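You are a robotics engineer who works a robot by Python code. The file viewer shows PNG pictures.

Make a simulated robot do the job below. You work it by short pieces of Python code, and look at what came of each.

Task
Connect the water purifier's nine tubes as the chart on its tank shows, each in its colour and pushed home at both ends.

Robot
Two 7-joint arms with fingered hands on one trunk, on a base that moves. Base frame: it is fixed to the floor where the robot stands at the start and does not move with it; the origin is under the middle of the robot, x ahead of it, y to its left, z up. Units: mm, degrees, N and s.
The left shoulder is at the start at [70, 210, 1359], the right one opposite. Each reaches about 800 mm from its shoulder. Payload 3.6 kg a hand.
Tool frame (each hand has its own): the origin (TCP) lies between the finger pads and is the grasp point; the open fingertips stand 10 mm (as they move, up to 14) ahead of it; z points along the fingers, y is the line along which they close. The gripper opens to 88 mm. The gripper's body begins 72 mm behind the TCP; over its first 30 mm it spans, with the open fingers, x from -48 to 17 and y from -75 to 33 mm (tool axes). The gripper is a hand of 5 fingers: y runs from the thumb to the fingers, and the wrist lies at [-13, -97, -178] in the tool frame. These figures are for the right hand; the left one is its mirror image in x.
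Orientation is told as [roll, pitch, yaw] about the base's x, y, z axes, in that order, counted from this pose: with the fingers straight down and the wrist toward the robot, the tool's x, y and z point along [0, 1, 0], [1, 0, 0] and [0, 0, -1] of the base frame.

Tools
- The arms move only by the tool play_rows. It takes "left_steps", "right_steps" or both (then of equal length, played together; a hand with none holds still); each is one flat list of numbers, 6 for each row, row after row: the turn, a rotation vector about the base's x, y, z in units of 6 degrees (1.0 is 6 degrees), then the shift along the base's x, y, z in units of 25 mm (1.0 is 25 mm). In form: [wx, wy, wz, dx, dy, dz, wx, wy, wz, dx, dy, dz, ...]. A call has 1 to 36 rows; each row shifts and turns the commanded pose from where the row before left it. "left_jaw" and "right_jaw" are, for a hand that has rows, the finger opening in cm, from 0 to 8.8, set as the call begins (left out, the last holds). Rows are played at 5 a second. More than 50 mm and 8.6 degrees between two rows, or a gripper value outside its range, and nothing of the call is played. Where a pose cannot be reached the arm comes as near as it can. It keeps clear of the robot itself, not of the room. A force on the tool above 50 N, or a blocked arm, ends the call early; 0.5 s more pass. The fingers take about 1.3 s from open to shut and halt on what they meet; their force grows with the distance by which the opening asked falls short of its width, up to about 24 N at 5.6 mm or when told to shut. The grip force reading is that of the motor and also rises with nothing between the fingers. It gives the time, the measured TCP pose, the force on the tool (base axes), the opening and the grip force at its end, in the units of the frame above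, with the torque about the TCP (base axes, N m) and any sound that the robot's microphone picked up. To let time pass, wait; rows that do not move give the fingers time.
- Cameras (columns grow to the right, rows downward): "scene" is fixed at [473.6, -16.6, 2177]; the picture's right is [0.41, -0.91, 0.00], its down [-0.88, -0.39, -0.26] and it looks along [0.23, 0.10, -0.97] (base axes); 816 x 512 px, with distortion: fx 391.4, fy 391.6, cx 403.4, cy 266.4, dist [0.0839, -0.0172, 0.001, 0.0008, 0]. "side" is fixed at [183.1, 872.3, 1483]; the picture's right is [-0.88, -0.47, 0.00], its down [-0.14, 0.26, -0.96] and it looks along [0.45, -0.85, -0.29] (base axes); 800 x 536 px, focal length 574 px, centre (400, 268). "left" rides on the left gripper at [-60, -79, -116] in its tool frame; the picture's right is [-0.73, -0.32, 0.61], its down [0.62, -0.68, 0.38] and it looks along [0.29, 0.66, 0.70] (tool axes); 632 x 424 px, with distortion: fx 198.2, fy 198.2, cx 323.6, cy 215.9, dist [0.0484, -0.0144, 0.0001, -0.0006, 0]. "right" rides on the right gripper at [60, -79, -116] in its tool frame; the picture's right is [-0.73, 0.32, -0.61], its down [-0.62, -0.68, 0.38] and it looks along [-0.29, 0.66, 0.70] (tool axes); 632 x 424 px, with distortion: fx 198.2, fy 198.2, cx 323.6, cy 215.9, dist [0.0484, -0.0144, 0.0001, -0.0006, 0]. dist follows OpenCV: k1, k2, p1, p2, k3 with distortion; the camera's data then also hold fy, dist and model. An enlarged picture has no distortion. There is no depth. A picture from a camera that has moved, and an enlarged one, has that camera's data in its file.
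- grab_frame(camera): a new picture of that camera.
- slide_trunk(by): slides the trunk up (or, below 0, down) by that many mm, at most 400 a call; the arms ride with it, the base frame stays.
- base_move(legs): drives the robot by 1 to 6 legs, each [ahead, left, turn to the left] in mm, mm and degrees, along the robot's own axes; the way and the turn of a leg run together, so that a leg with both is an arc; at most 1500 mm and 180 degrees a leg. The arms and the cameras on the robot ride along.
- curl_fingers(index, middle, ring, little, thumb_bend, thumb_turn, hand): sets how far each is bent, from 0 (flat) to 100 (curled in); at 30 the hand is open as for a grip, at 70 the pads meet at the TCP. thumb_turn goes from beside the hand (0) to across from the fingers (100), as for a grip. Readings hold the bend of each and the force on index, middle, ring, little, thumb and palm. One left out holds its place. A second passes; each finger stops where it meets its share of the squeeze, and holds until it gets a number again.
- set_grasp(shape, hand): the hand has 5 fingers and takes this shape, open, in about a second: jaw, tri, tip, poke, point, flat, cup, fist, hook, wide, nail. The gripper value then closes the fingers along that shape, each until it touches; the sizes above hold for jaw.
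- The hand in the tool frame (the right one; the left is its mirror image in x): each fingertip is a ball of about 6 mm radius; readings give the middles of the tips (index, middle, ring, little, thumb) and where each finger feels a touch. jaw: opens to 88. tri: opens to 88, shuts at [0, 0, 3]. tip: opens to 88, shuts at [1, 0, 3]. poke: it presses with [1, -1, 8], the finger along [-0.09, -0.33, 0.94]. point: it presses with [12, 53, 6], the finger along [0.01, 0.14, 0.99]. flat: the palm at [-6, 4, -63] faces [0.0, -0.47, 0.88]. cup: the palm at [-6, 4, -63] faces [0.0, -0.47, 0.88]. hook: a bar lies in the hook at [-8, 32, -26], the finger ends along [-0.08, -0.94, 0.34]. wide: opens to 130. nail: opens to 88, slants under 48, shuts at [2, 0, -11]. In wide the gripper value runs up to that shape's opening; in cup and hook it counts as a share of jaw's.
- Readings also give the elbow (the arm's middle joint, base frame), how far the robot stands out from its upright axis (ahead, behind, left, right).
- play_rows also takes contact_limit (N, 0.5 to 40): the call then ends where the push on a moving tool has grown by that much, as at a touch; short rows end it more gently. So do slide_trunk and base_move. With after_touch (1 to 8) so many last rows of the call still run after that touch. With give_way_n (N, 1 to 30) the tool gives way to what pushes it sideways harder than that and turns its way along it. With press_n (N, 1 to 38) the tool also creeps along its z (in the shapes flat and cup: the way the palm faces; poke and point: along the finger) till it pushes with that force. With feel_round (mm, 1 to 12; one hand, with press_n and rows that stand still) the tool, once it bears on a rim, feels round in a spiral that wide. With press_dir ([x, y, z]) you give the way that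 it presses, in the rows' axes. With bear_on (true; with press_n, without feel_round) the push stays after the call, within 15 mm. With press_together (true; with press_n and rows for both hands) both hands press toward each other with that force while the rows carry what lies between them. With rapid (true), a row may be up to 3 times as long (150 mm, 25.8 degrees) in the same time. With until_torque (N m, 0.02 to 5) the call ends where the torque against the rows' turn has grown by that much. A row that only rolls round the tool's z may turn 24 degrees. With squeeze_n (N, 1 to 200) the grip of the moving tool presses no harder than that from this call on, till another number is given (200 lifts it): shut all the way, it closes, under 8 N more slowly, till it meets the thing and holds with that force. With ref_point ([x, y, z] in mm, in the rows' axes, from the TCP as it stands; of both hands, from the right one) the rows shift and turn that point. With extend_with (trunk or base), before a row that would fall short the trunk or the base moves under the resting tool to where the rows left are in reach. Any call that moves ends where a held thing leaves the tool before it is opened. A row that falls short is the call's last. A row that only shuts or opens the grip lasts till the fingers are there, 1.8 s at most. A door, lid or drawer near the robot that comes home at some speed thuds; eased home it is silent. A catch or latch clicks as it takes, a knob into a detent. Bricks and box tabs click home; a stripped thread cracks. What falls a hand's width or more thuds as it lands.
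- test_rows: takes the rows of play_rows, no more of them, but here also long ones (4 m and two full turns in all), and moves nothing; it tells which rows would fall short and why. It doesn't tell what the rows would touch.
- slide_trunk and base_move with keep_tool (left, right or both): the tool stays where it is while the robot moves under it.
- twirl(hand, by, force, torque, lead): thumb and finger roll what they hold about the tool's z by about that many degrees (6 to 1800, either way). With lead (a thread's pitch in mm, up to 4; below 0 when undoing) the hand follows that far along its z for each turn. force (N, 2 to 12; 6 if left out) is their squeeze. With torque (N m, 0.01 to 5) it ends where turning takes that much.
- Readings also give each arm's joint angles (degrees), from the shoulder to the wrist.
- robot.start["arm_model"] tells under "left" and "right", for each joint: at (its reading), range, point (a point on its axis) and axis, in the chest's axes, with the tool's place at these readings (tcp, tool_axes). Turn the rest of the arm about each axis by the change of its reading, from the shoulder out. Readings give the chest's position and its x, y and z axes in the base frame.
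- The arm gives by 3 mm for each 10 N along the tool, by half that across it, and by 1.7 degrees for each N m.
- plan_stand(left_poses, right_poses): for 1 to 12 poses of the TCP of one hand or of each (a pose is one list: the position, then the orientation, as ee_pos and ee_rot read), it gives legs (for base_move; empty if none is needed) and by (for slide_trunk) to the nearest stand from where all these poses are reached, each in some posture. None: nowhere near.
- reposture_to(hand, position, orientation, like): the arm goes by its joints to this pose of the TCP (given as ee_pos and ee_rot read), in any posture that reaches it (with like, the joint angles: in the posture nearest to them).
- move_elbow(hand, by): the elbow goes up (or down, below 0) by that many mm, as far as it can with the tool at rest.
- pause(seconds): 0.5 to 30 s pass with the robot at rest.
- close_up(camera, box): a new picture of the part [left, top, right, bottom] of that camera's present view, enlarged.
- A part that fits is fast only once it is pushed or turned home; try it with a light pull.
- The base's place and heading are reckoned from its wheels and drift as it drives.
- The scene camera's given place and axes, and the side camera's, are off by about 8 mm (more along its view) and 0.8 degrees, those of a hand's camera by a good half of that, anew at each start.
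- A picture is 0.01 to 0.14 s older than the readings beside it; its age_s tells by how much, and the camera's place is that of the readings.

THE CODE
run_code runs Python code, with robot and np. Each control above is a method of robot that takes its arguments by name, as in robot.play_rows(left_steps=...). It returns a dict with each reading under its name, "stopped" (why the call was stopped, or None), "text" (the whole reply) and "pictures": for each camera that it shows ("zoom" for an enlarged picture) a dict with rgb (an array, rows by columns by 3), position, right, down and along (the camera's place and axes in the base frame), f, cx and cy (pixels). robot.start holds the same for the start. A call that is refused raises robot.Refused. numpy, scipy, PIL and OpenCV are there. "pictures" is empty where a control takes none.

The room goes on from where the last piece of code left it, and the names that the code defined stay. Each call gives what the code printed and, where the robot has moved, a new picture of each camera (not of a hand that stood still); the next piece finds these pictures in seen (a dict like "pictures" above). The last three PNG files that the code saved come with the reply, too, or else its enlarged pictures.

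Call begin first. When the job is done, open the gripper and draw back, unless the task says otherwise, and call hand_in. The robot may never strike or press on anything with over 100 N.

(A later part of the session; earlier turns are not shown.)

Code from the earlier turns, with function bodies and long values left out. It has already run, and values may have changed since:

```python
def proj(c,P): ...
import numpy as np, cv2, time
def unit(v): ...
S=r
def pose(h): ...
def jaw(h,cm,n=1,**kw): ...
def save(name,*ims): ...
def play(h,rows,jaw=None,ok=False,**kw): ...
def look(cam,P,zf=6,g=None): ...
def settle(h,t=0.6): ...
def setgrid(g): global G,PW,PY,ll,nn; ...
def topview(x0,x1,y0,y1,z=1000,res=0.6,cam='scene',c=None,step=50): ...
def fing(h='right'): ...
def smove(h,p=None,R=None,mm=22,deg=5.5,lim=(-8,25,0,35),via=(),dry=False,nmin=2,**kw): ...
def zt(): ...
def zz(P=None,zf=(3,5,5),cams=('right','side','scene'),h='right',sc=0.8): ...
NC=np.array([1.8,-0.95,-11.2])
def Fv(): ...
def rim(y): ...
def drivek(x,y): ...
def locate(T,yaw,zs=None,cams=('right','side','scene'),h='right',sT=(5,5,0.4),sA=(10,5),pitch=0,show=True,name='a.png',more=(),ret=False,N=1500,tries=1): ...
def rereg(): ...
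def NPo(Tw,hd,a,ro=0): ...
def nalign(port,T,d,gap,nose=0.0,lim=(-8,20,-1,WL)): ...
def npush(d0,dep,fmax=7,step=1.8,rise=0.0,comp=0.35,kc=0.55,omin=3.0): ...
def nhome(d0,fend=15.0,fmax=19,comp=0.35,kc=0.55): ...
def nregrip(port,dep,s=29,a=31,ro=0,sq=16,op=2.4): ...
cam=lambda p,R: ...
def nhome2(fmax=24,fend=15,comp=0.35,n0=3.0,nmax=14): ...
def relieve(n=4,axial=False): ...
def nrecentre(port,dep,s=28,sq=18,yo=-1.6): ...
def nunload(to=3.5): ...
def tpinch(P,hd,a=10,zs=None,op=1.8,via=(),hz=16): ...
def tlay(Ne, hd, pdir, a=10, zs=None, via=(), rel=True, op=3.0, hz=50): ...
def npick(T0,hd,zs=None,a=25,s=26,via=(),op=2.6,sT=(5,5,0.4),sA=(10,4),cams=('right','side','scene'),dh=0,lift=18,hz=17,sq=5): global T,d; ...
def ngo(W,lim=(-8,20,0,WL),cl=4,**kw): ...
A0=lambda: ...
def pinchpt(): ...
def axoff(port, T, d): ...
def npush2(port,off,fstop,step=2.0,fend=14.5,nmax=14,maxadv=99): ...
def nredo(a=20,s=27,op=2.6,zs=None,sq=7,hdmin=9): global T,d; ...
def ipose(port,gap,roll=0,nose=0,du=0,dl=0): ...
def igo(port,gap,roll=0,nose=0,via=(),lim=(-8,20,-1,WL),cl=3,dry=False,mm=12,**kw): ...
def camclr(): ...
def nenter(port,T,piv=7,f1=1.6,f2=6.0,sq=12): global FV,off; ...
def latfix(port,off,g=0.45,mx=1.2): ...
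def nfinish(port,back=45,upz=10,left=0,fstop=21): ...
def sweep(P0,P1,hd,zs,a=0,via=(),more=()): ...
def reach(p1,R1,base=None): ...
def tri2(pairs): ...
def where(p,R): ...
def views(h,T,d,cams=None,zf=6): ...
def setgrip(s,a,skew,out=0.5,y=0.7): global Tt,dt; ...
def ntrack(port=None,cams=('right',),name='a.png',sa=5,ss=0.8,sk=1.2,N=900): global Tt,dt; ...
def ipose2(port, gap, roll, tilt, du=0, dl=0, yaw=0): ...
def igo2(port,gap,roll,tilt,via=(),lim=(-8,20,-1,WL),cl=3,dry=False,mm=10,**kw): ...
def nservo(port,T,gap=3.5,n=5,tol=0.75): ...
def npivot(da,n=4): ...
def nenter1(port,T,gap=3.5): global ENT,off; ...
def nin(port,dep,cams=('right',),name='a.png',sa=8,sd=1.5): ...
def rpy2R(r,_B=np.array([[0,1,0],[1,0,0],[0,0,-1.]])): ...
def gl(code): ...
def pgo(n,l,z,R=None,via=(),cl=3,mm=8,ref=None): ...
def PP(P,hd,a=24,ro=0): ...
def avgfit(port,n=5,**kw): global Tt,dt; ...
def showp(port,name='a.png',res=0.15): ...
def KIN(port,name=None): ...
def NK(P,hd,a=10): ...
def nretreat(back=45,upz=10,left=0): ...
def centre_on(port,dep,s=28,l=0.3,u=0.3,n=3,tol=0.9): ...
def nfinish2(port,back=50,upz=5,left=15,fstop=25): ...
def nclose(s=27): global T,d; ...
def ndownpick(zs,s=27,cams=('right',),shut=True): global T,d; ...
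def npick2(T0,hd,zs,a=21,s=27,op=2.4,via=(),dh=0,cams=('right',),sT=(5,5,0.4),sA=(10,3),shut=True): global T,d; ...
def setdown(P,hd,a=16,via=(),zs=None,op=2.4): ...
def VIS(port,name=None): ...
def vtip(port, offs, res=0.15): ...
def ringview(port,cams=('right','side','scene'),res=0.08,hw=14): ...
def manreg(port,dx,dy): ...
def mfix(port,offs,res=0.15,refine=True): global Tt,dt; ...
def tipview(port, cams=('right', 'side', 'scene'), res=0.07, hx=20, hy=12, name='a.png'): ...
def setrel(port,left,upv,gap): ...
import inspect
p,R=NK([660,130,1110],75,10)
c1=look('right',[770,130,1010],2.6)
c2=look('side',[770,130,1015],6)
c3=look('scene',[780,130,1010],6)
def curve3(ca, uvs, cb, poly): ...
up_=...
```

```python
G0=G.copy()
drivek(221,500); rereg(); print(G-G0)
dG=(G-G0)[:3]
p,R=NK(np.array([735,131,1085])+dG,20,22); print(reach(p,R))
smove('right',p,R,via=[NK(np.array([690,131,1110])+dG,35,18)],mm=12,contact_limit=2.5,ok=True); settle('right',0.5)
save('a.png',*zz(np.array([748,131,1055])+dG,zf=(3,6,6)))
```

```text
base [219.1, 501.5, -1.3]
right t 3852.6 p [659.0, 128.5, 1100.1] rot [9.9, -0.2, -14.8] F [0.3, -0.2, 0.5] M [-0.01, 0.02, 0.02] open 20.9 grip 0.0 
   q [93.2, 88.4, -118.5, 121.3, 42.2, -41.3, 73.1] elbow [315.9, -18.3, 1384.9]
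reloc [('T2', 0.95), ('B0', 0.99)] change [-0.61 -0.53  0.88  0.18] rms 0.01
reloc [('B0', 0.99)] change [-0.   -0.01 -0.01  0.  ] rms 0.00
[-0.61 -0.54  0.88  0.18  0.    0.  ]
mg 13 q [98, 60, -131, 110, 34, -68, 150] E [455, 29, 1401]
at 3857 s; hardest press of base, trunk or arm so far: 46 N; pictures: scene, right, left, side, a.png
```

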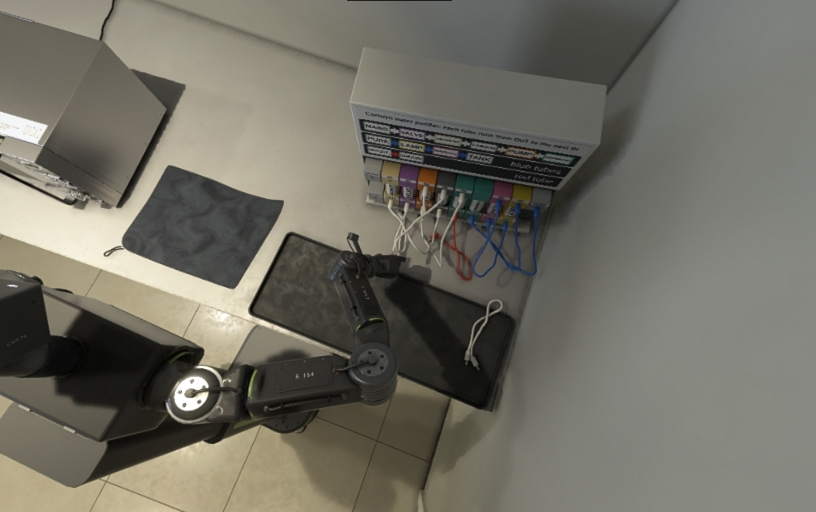

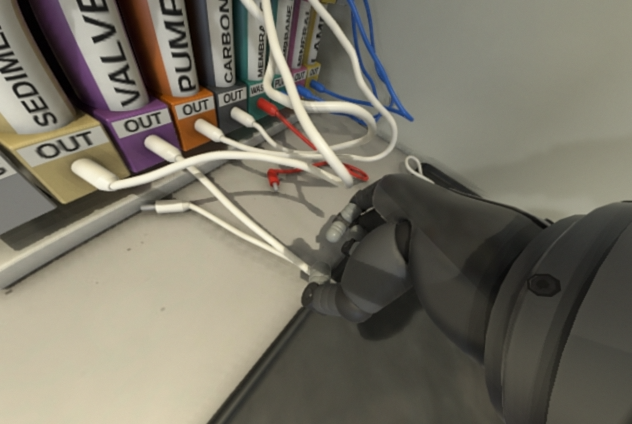

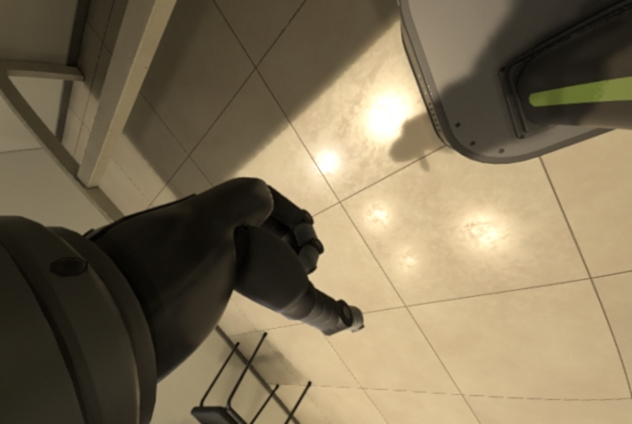

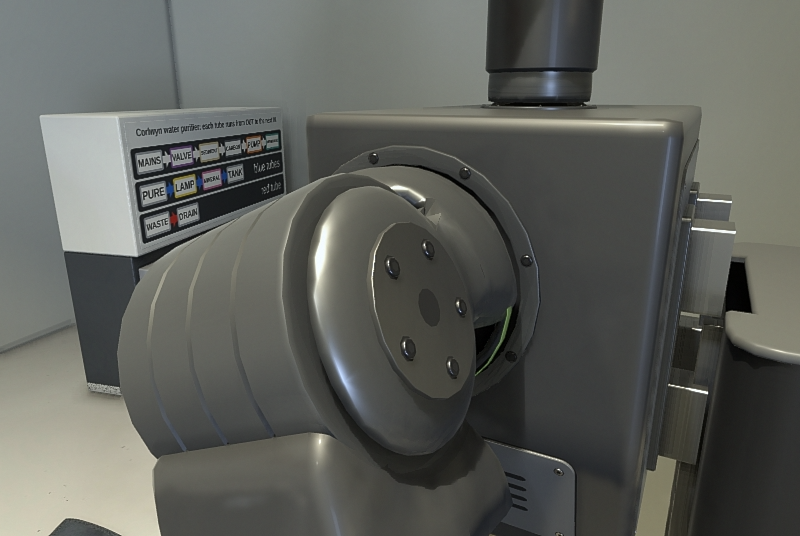

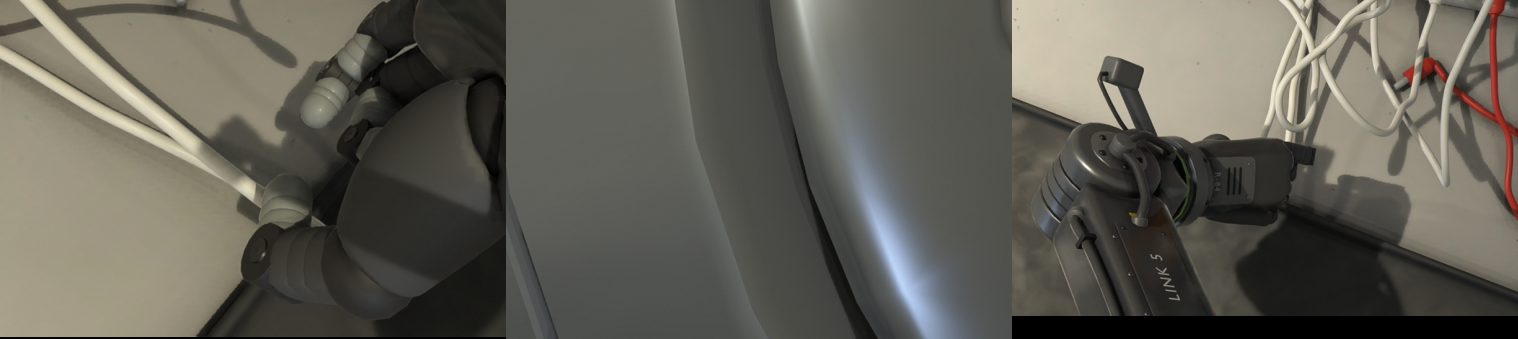

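```python
CAMS=('right','scene')
p,R=NK(np.array([745,130.7,1047.3])+dG,19,20)
smove('right',p,R,via=[(p+[-6,0,18],R)],mm=7,contact_limit=2.5,ok=True); settle('right',0.5); print(pose('right')[0]+R@NC)
def dots(c,P,col=(255,0,0),r=2):
    im=c['rgb'].copy() if isinstance(c,dict) else c
    for uv in proj(c,np.array(P,float)): cv2.circle(im,(int(uv[0]),int(uv[1])),r,col,-1)
    return im
c=look('right',[755,131,1046],4); a=dots(c,up_+dG)
play('right',[[0]*6]*8,0,squeeze_n=8); fing(); print(Fv())
c=look('right',[755,131,1046],4); b=dots(c,up_+dG)
save('a.png',a,b)
```

```text
[ 744.77  129.5  1048.44]
  tips [[9.3, 4.5, -10.1], [-7.3, -1.8, -49.1], [3.5, -9.7, -11.2]] touch [] f [0.0, 0.0, 0.0, 0.0, 0.0, 0.1] open 0.1 grip 7.7 t 3863.0
[ 0.4  -0.17 -0.02]
at 3863 s; hardest press of base, trunk or arm so far: 46 N; pictures: scene, right, side, a.png
```

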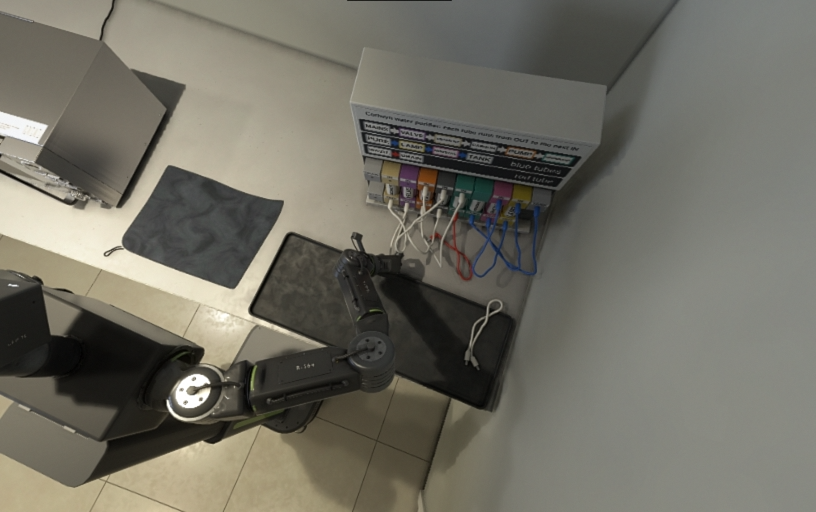

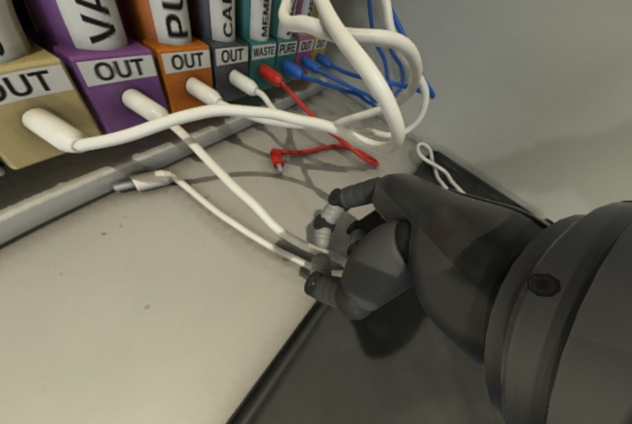

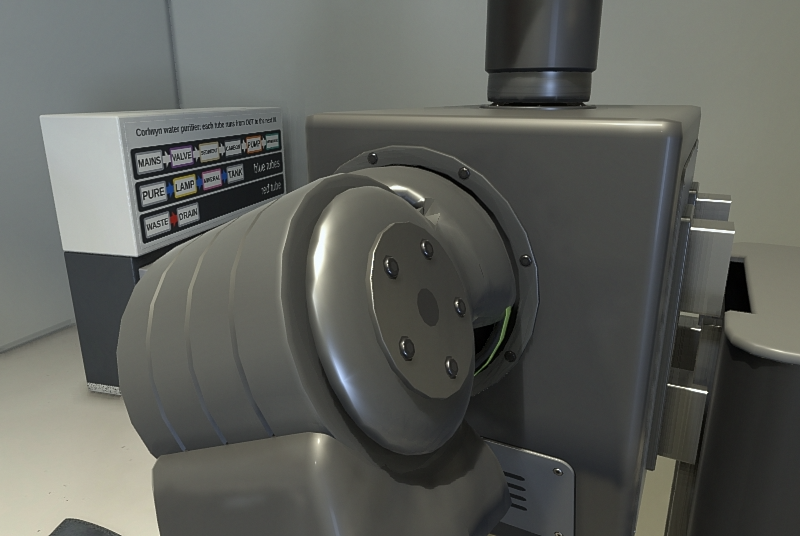

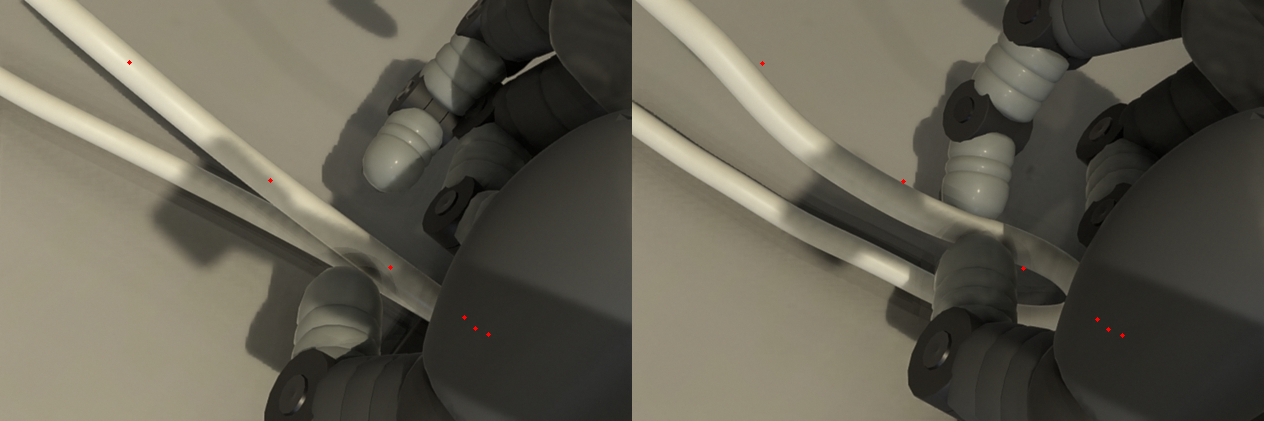

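```python
K=[NK(np.array([743,138,1047.3])+dG,45,20)]
smove('right',*K[-1],mm=7,deg=2.5,contact_limit=2.5,ok=True); settle('right',0.8); fing()
save('a.png',look('right',[750,140,1046],5),look('right',[820,170,1010],1.8))
```

```text
>> stopped in row 10 (right hand): the force on the tool changed by as much as was asked; the commanded pose now lies on the row's line, as far along as the tool got
  off target by 4.8 mm 11.2 deg [ 2.53 -4.1  -0.24]
  tips [[8.4, 3.6, -8.7], [-7.3, -1.8, -49.1], [3.5, -9.7, -11.2]] touch [] f [0.1, 0.0, 0.0, 0.1, 0.0, 0.0] open 0.2 grip 8.2 t 3866.2
at 3866 s; hardest press of base, trunk or arm so far: 46 N; pictures: scene, right, side, a.png
```

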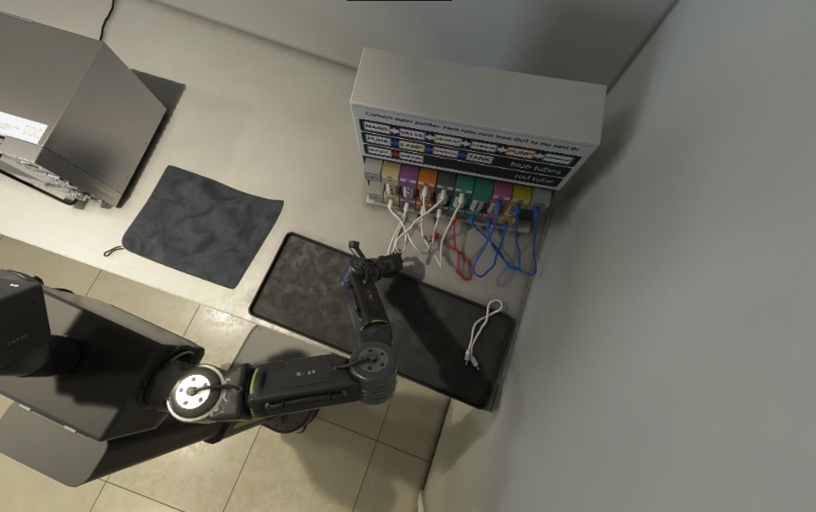

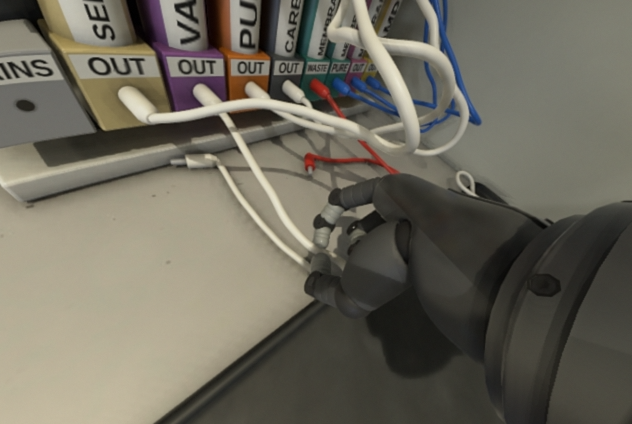

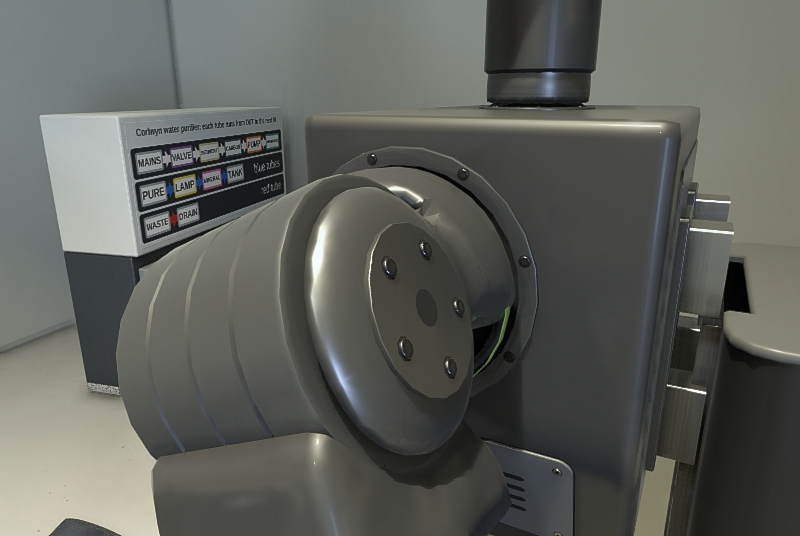

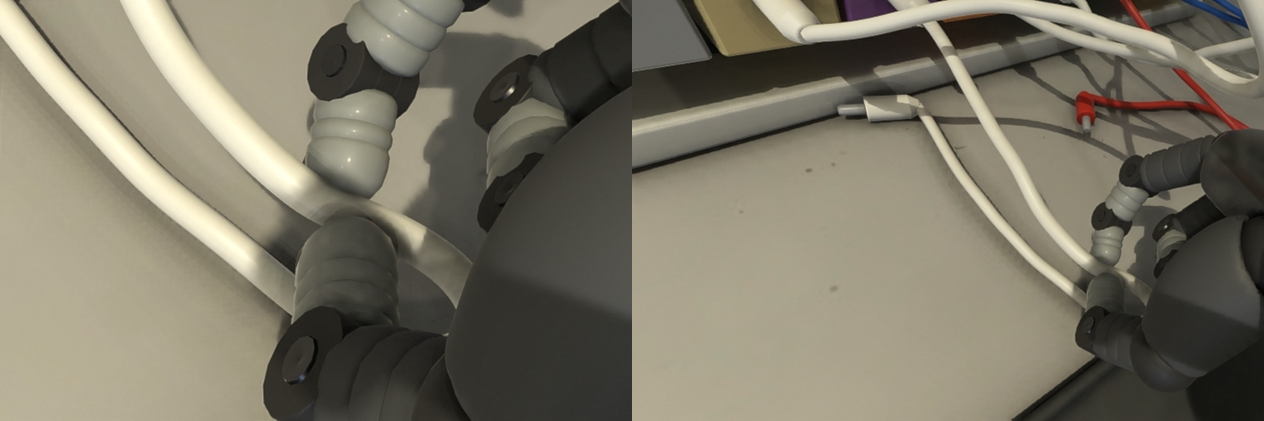

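```python
print(Fv())
K=[NK(np.array([758,142,1047])+dG,42,18),NK(np.array([772,160,1045])+dG,62,15),NK(np.array([785,178,1042])+dG,80,12)]
smove('right',*K[-1],via=K[:-1],mm=7,deg=3,contact_limit=3,ok=True); settle('right',0.8); fing(); print(Fv())
save('a.png',look('right',[830,190,1020],1.8),topview(700,950,50,400,z=996,res=0.55))
```

```text
[ 2.56 -0.96 -0.23]
  tips [[9.2, 2.9, -10.2], [-7.3, -1.8, -49.1], [2.9, -10.5, -11.1]] touch [] f [0.0, 0.0, 0.0, 0.1, 0.0, 0.0] open 0.2 grip 7.9 t 3872.0
[-0.45 -0.3   0.24]
at 3872 s; hardest press of base, trunk or arm so far: 46 N; pictures: scene, right, side, a.png
```

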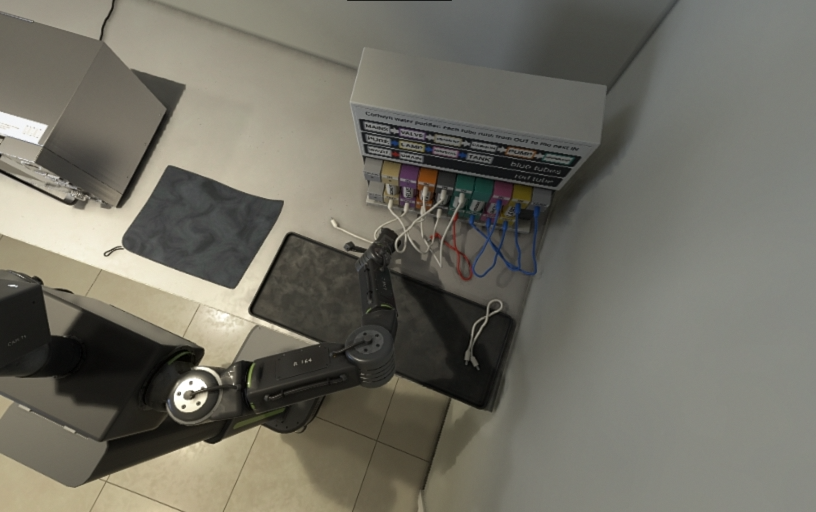

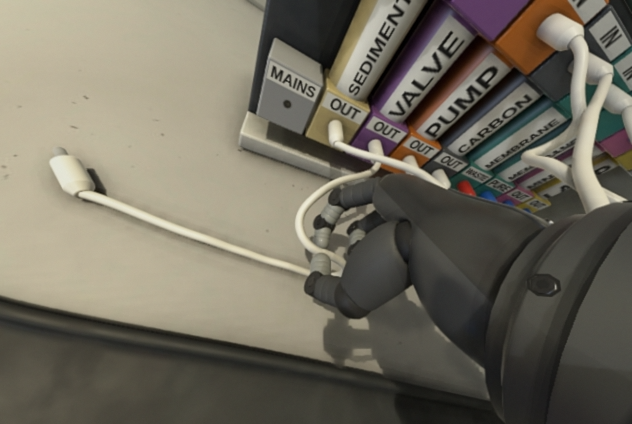

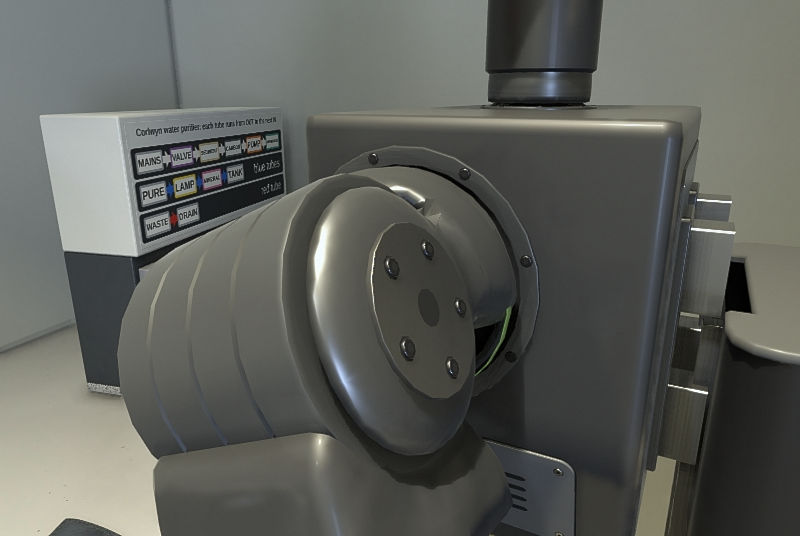

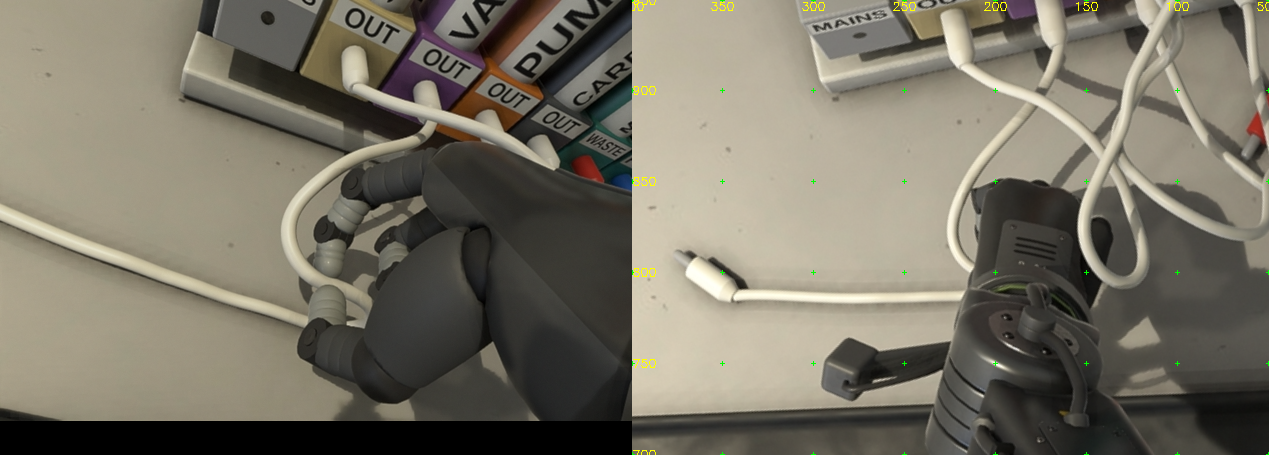

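```python
K=[NK(np.array([798,210,1070])+dG,85,22),NK(np.array([815,232,1120])+dG,95,35)]
print(reach(*K[-1]))
smove('right',*K[-1],via=K[:-1],mm=7,deg=3,contact_limit=3,ok=True); settle('right',0.8); fing(); print(Fv())
save('a.png',look('right',[790,340,1040],1.5),topview(700,950,150,450,z=996,res=0.55))
```

```text
mg 51 q [70, 58, -88, 80, 113, -30, 8] E [459, 39, 1333]
  >> stopped in row 15 (right hand): the force on the tool changed by as much as was asked; the commanded pose now lies on the row's line, as far along as the tool got
  off target by 22.5 mm 6.0 deg [ -6.8   -9.68 -19.17]
  tips [[8.9, 2.5, -10.1], [-7.3, -1.8, -49.1], [2.9, -10.5, -11.1]] touch [] f [0.0, 0.1, 0.1, 0.1, 0.0, 0.1] open 0.2 grip 7.8 t 3877.2
[ 0.51 -1.97 -0.49]
at 3877 s; hardest press of base, trunk or arm so far: 46 N; pictures: scene, right, side, a.png
```

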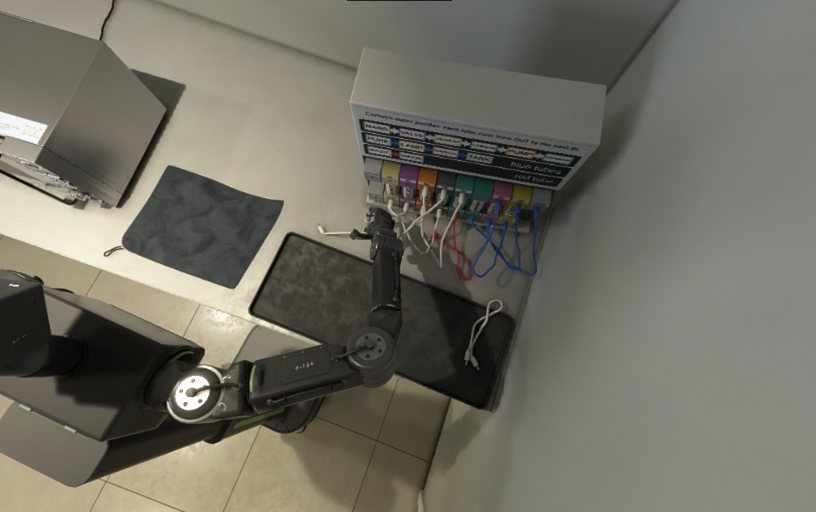

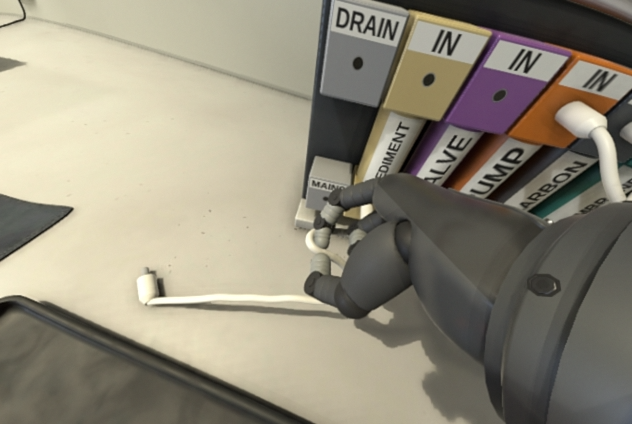

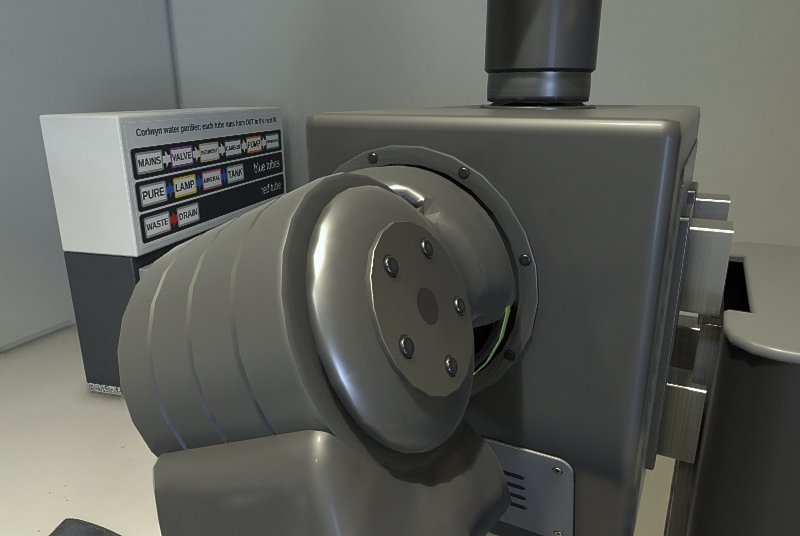

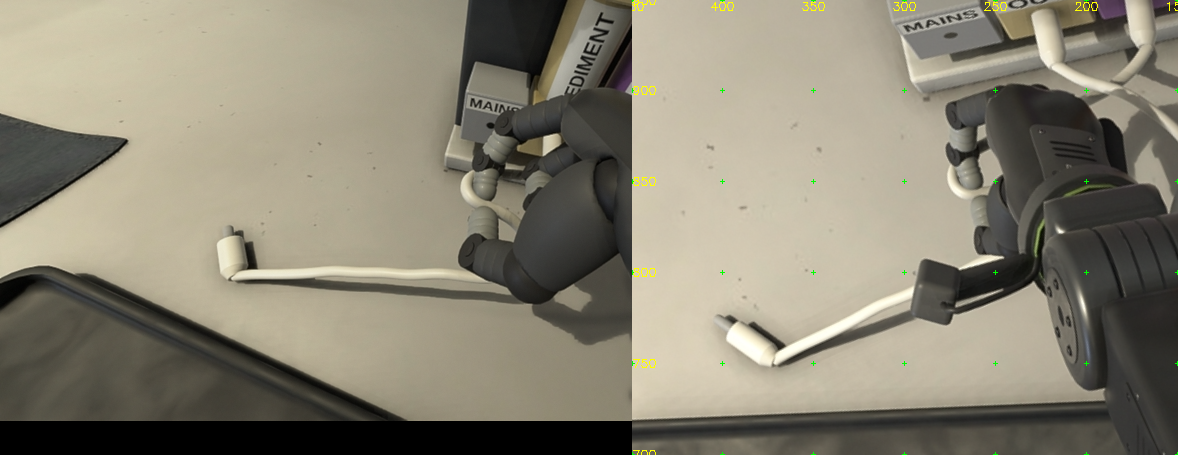

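```python
K=[NK(np.array([798,205,1070])+dG,85,22),NK(np.array([785,178,1044])+dG,80,14),NK(np.array([772,152,1045])+dG,62,16),NK(np.array([764,142,1045])+dG,46,18)]
smove('right',*K[-1],via=K[:-1],mm=7,deg=2.5,contact_limit=3,ok=True); settle('right',0.8); fing(); print(Fv())
save('a.png',look('right',[850,240,1010],1.8),topview(700,950,50,400,z=996,res=0.55))
```

```text
tips [[2.9, 4.9, -10.5], [-7.3, -1.8, -49.1], [2.1, -10.1, -10.9]] touch [] f [0.0, 0.1, 0.0, 0.1, 0.0, 0.0] open 0.2 grip 8.0 t 3885.0
[-0.71  0.55 -0.26]
at 3885 s; hardest press of base, trunk or arm so far: 46 N; pictures: scene, right, side, a.png
```

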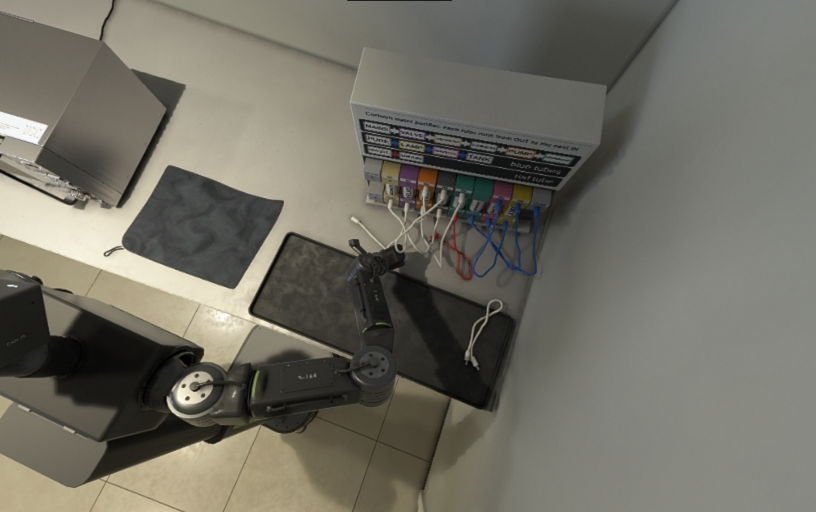

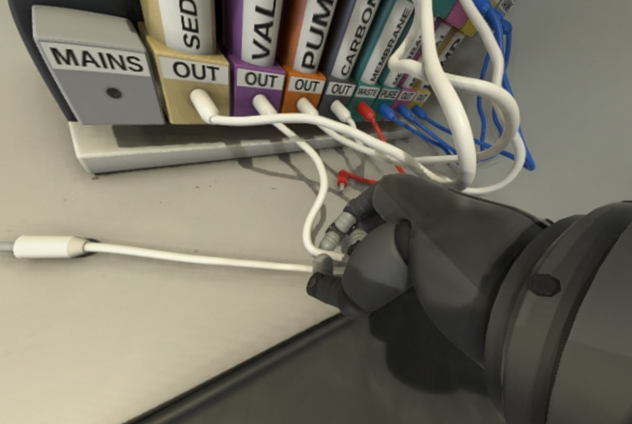

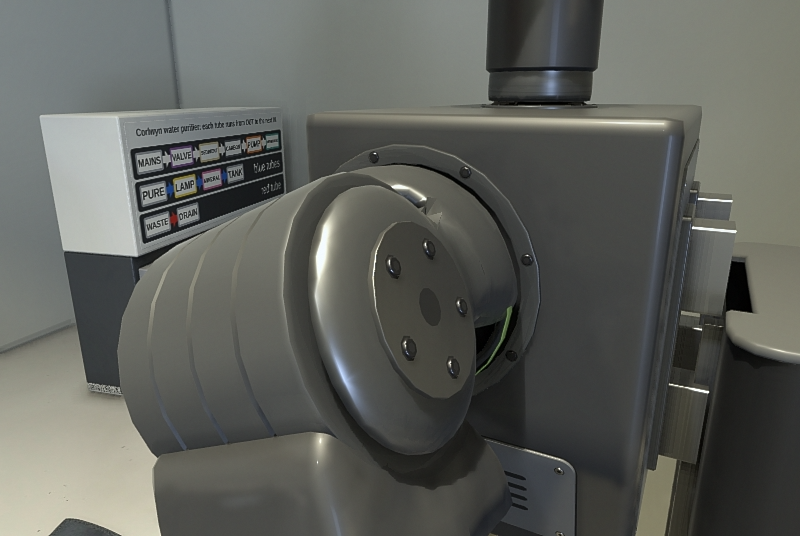

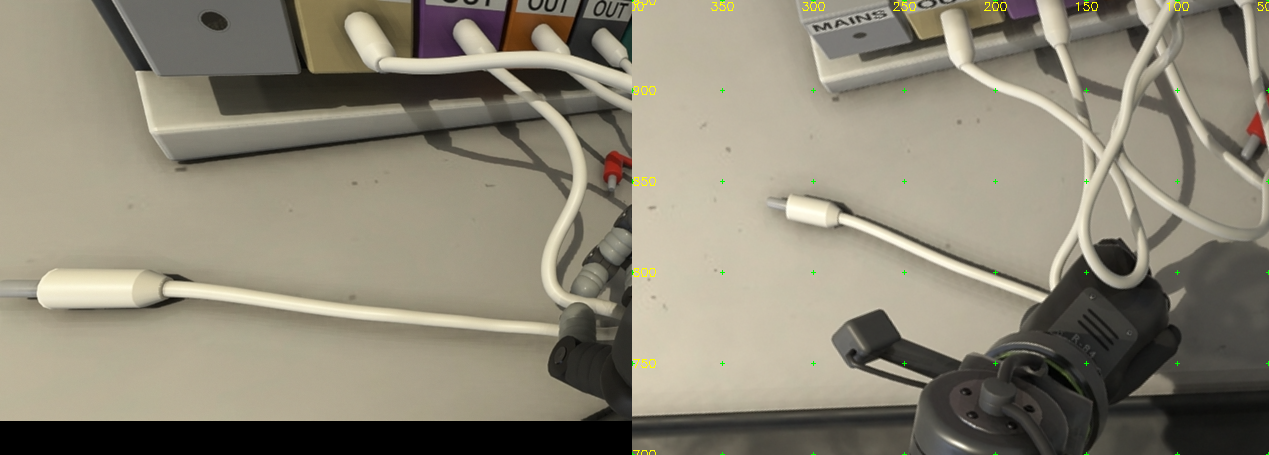

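```python
K=[NK(np.array([758,146,1045])+dG,44,18)]
smove('right',*K[-1],mm=4,deg=2.5,contact_limit=2,ok=True); print(Fv())
play('right',[[0]*6]*4,0,squeeze_n=2); fing()
jaw('right',0.7,4); a=look('right',[850,240,1010],1.5)['rgb']; jaw('right',2.0,4)
p,R=pose('right'); smove('right',p+[-45,15,50],via=[(p+[-12,4,22],R)],mm=10,contact_limit=3,ok=True); settle('right',0.8)
save('a.png',a,topview(700,950,50,400,z=996,res=0.55))
```

```text
[-0.04  0.31  0.  ]
  tips [[2.8, 4.5, -8.9], [-7.4, -2.9, -44.3], [1.5, -11.4, -11.5]] touch [] f [0.0, 0.1, 0.0, 0.1, 0.0, 0.1] open 0.4 grip 1.9 t 3887.6
  >> stopped in row 8 (right hand): the force on the tool changed by as much as was asked; the commanded pose now lies on the row's line, as far along as the tool got
  off target by 25.9 mm 0.0 deg [ 19.   -5.7 -16.6]
at 3895 s; hardest press of base, trunk or arm so far: 46 N; pictures: scene, right, side, a.png
```

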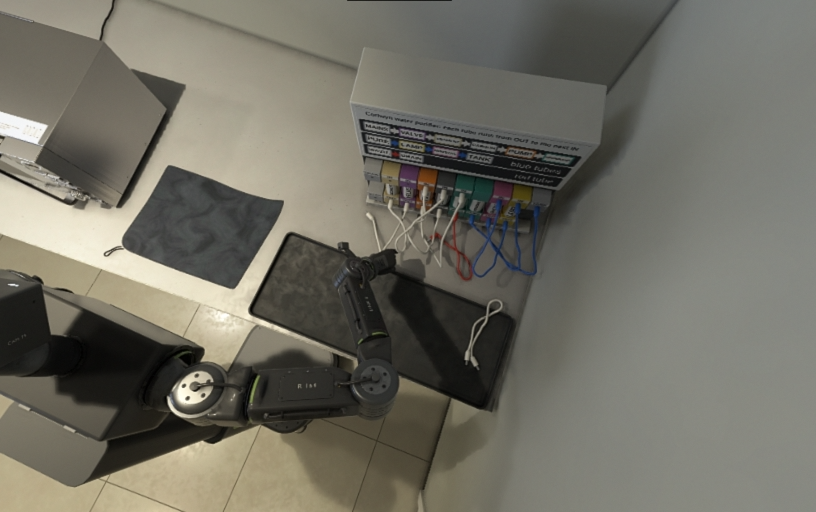

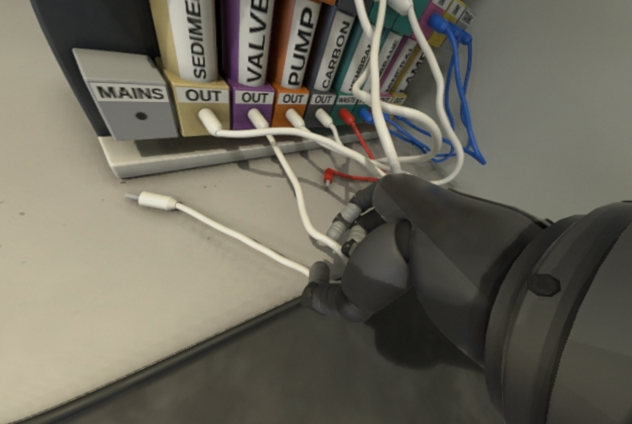

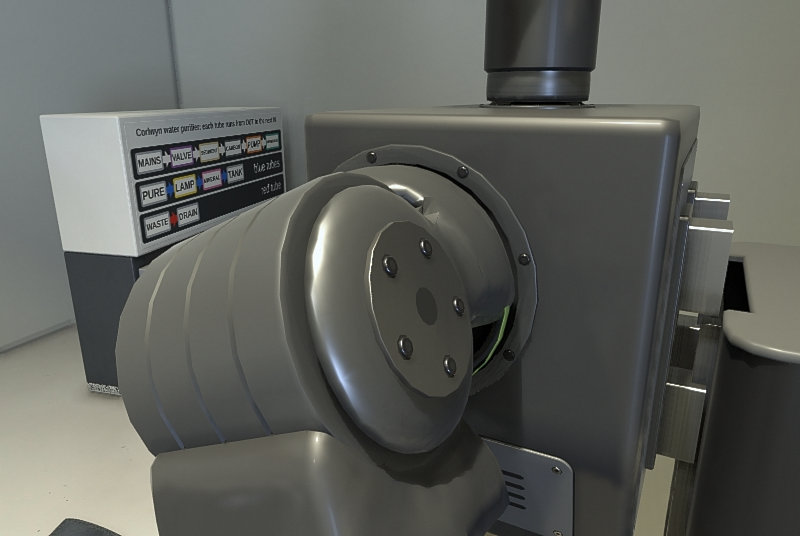

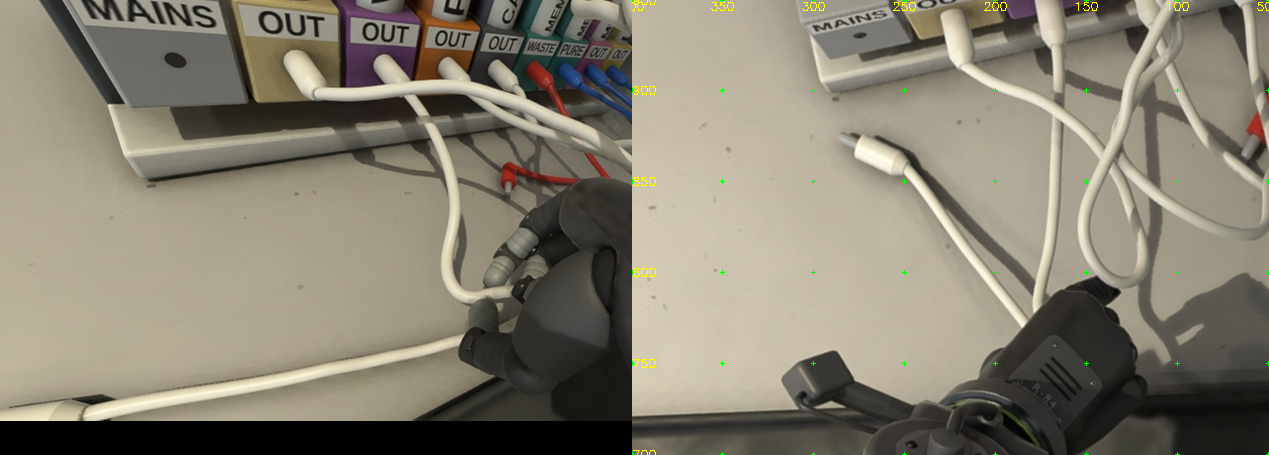

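```python
print(Fv()); fing(); p,R=pose('right'); print([ (p+R@np.array(t)).round(0) for t in S['right_fingertips']]); print(S['right_finger forces'],S.get('right_touch'))
save('a.png',look('right',p+R@[-10,0,-20],4),look('scene',[740,140,1060],6))
```

```text
[ 3.22 -0.96 -0.36]
  tips [[1.5, 16.7, -11.2], [-7.3, -3.0, -40.0], [2.3, -17.1, -10.6]] touch [] f [0.0, 0.1, 0.0, 0.0, 0.1, 0.0] open 19.8 grip 0.1 t 3894.7
[array([ 744.,  141., 1079.]), array([ 718.,  143., 1104.]), array([ 705.,  135., 1105.]), array([ 697.,  127., 1108.]), array([ 721.,  166., 1079.])]
[0.0, 0.1, 0.0, 0.0, 0.1, 0.0] None
at 3895 s; hardest press of base, trunk or arm so far: 46 N; pictures: a.png
```

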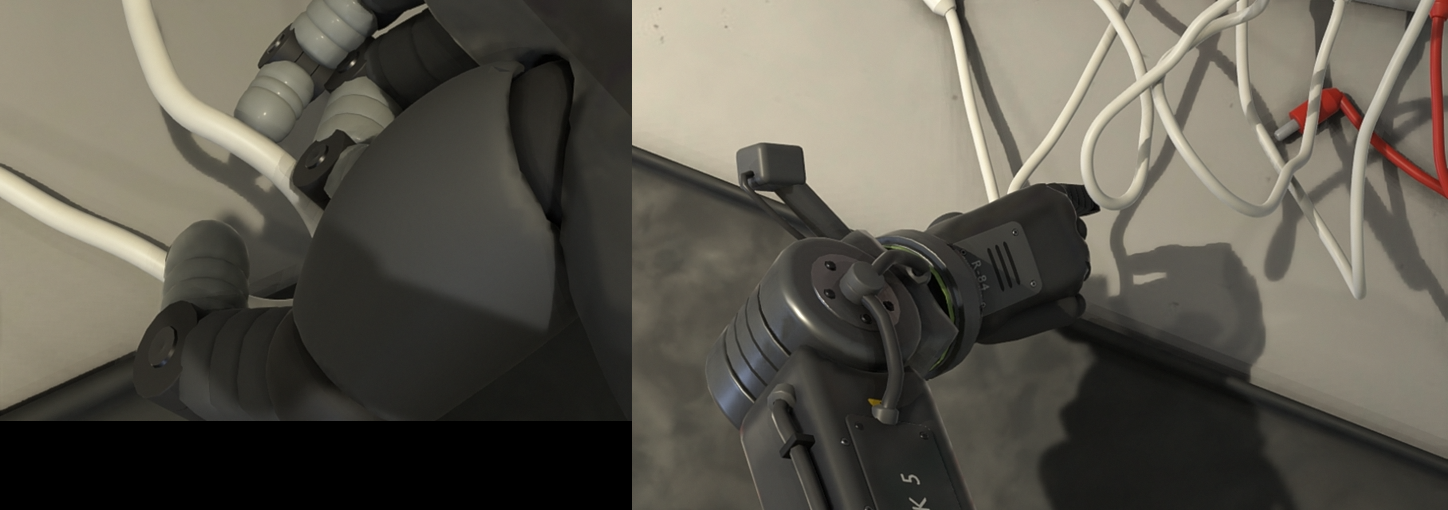

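```python
p,R=pose('right'); smove('right',p+[24,-6,-24],mm=7,contact_limit=3,ok=True); settle('right',0.5); print(Fv())
jaw('right',4.6,5); a=look('right',pose('right')[0],3)['rgb']
p,R=pose('right'); smove('right',p+[-14,0,34],mm=8,contact_limit=2,ok=True); settle('right',0.5); print(Fv())
save('a.png',a,look('right',pose('right')[0],3))
```

```text
[ 0.09 -0.09 -0.26]
[ 0.3   0.2  -0.17]
at 3902 s; hardest press of base, trunk or arm so far: 46 N; pictures: scene, right, side, a.png
```

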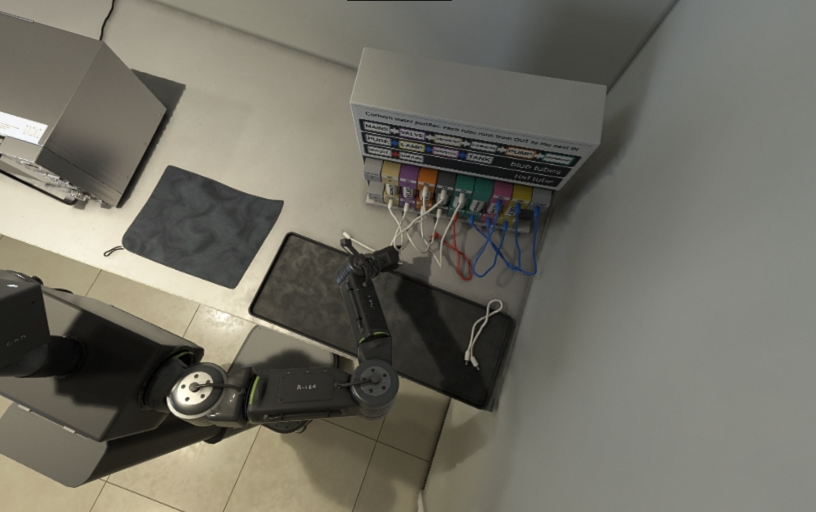

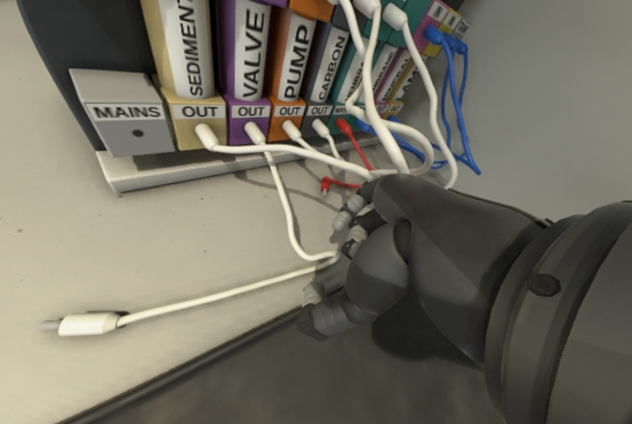

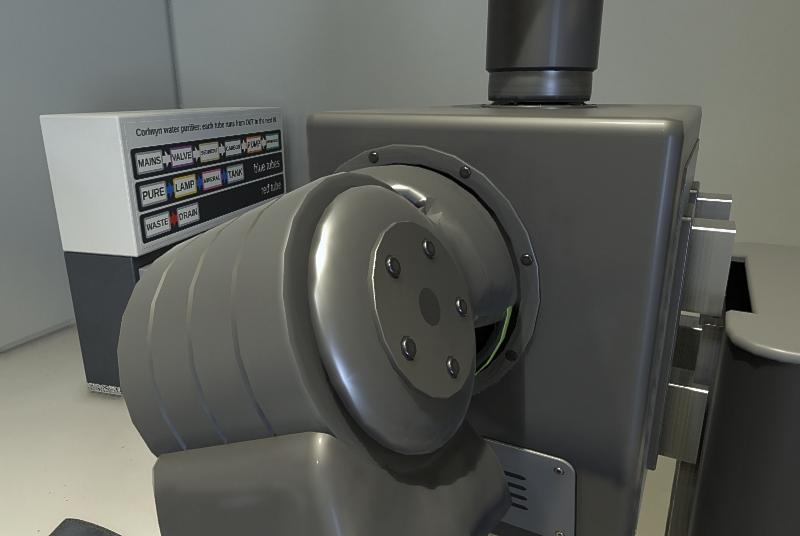

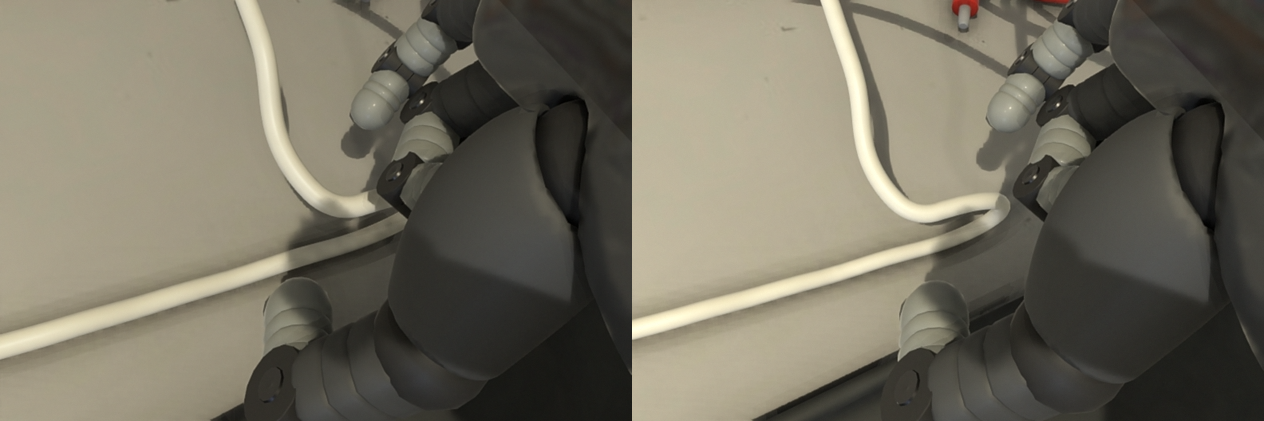

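```python
p,R=pose('right'); smove('right',*NK([730,215,1105],70,15),via=[(p+[-20,10,20],R)],contact_limit=3,ok=True,jaw=2.4); settle('right',0.5)
c=look('right',[775,295,996],3); save('b.png',c,topview(700,950,50,400,z=996,res=0.55))
T,d=locate([782,318,zt()+7],78,zt(),cams=CAMS,sT=(12,12,0.4),sA=(12,3),N=6000); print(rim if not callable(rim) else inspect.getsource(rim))
```

```text
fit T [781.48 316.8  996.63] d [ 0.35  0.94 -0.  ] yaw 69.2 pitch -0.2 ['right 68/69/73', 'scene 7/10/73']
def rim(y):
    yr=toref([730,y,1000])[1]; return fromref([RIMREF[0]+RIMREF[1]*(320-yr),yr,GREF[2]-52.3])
at 3906 s; hardest press of base, trunk or arm so far: 46 N; pictures: scene, right, side, b.png, a.png
```

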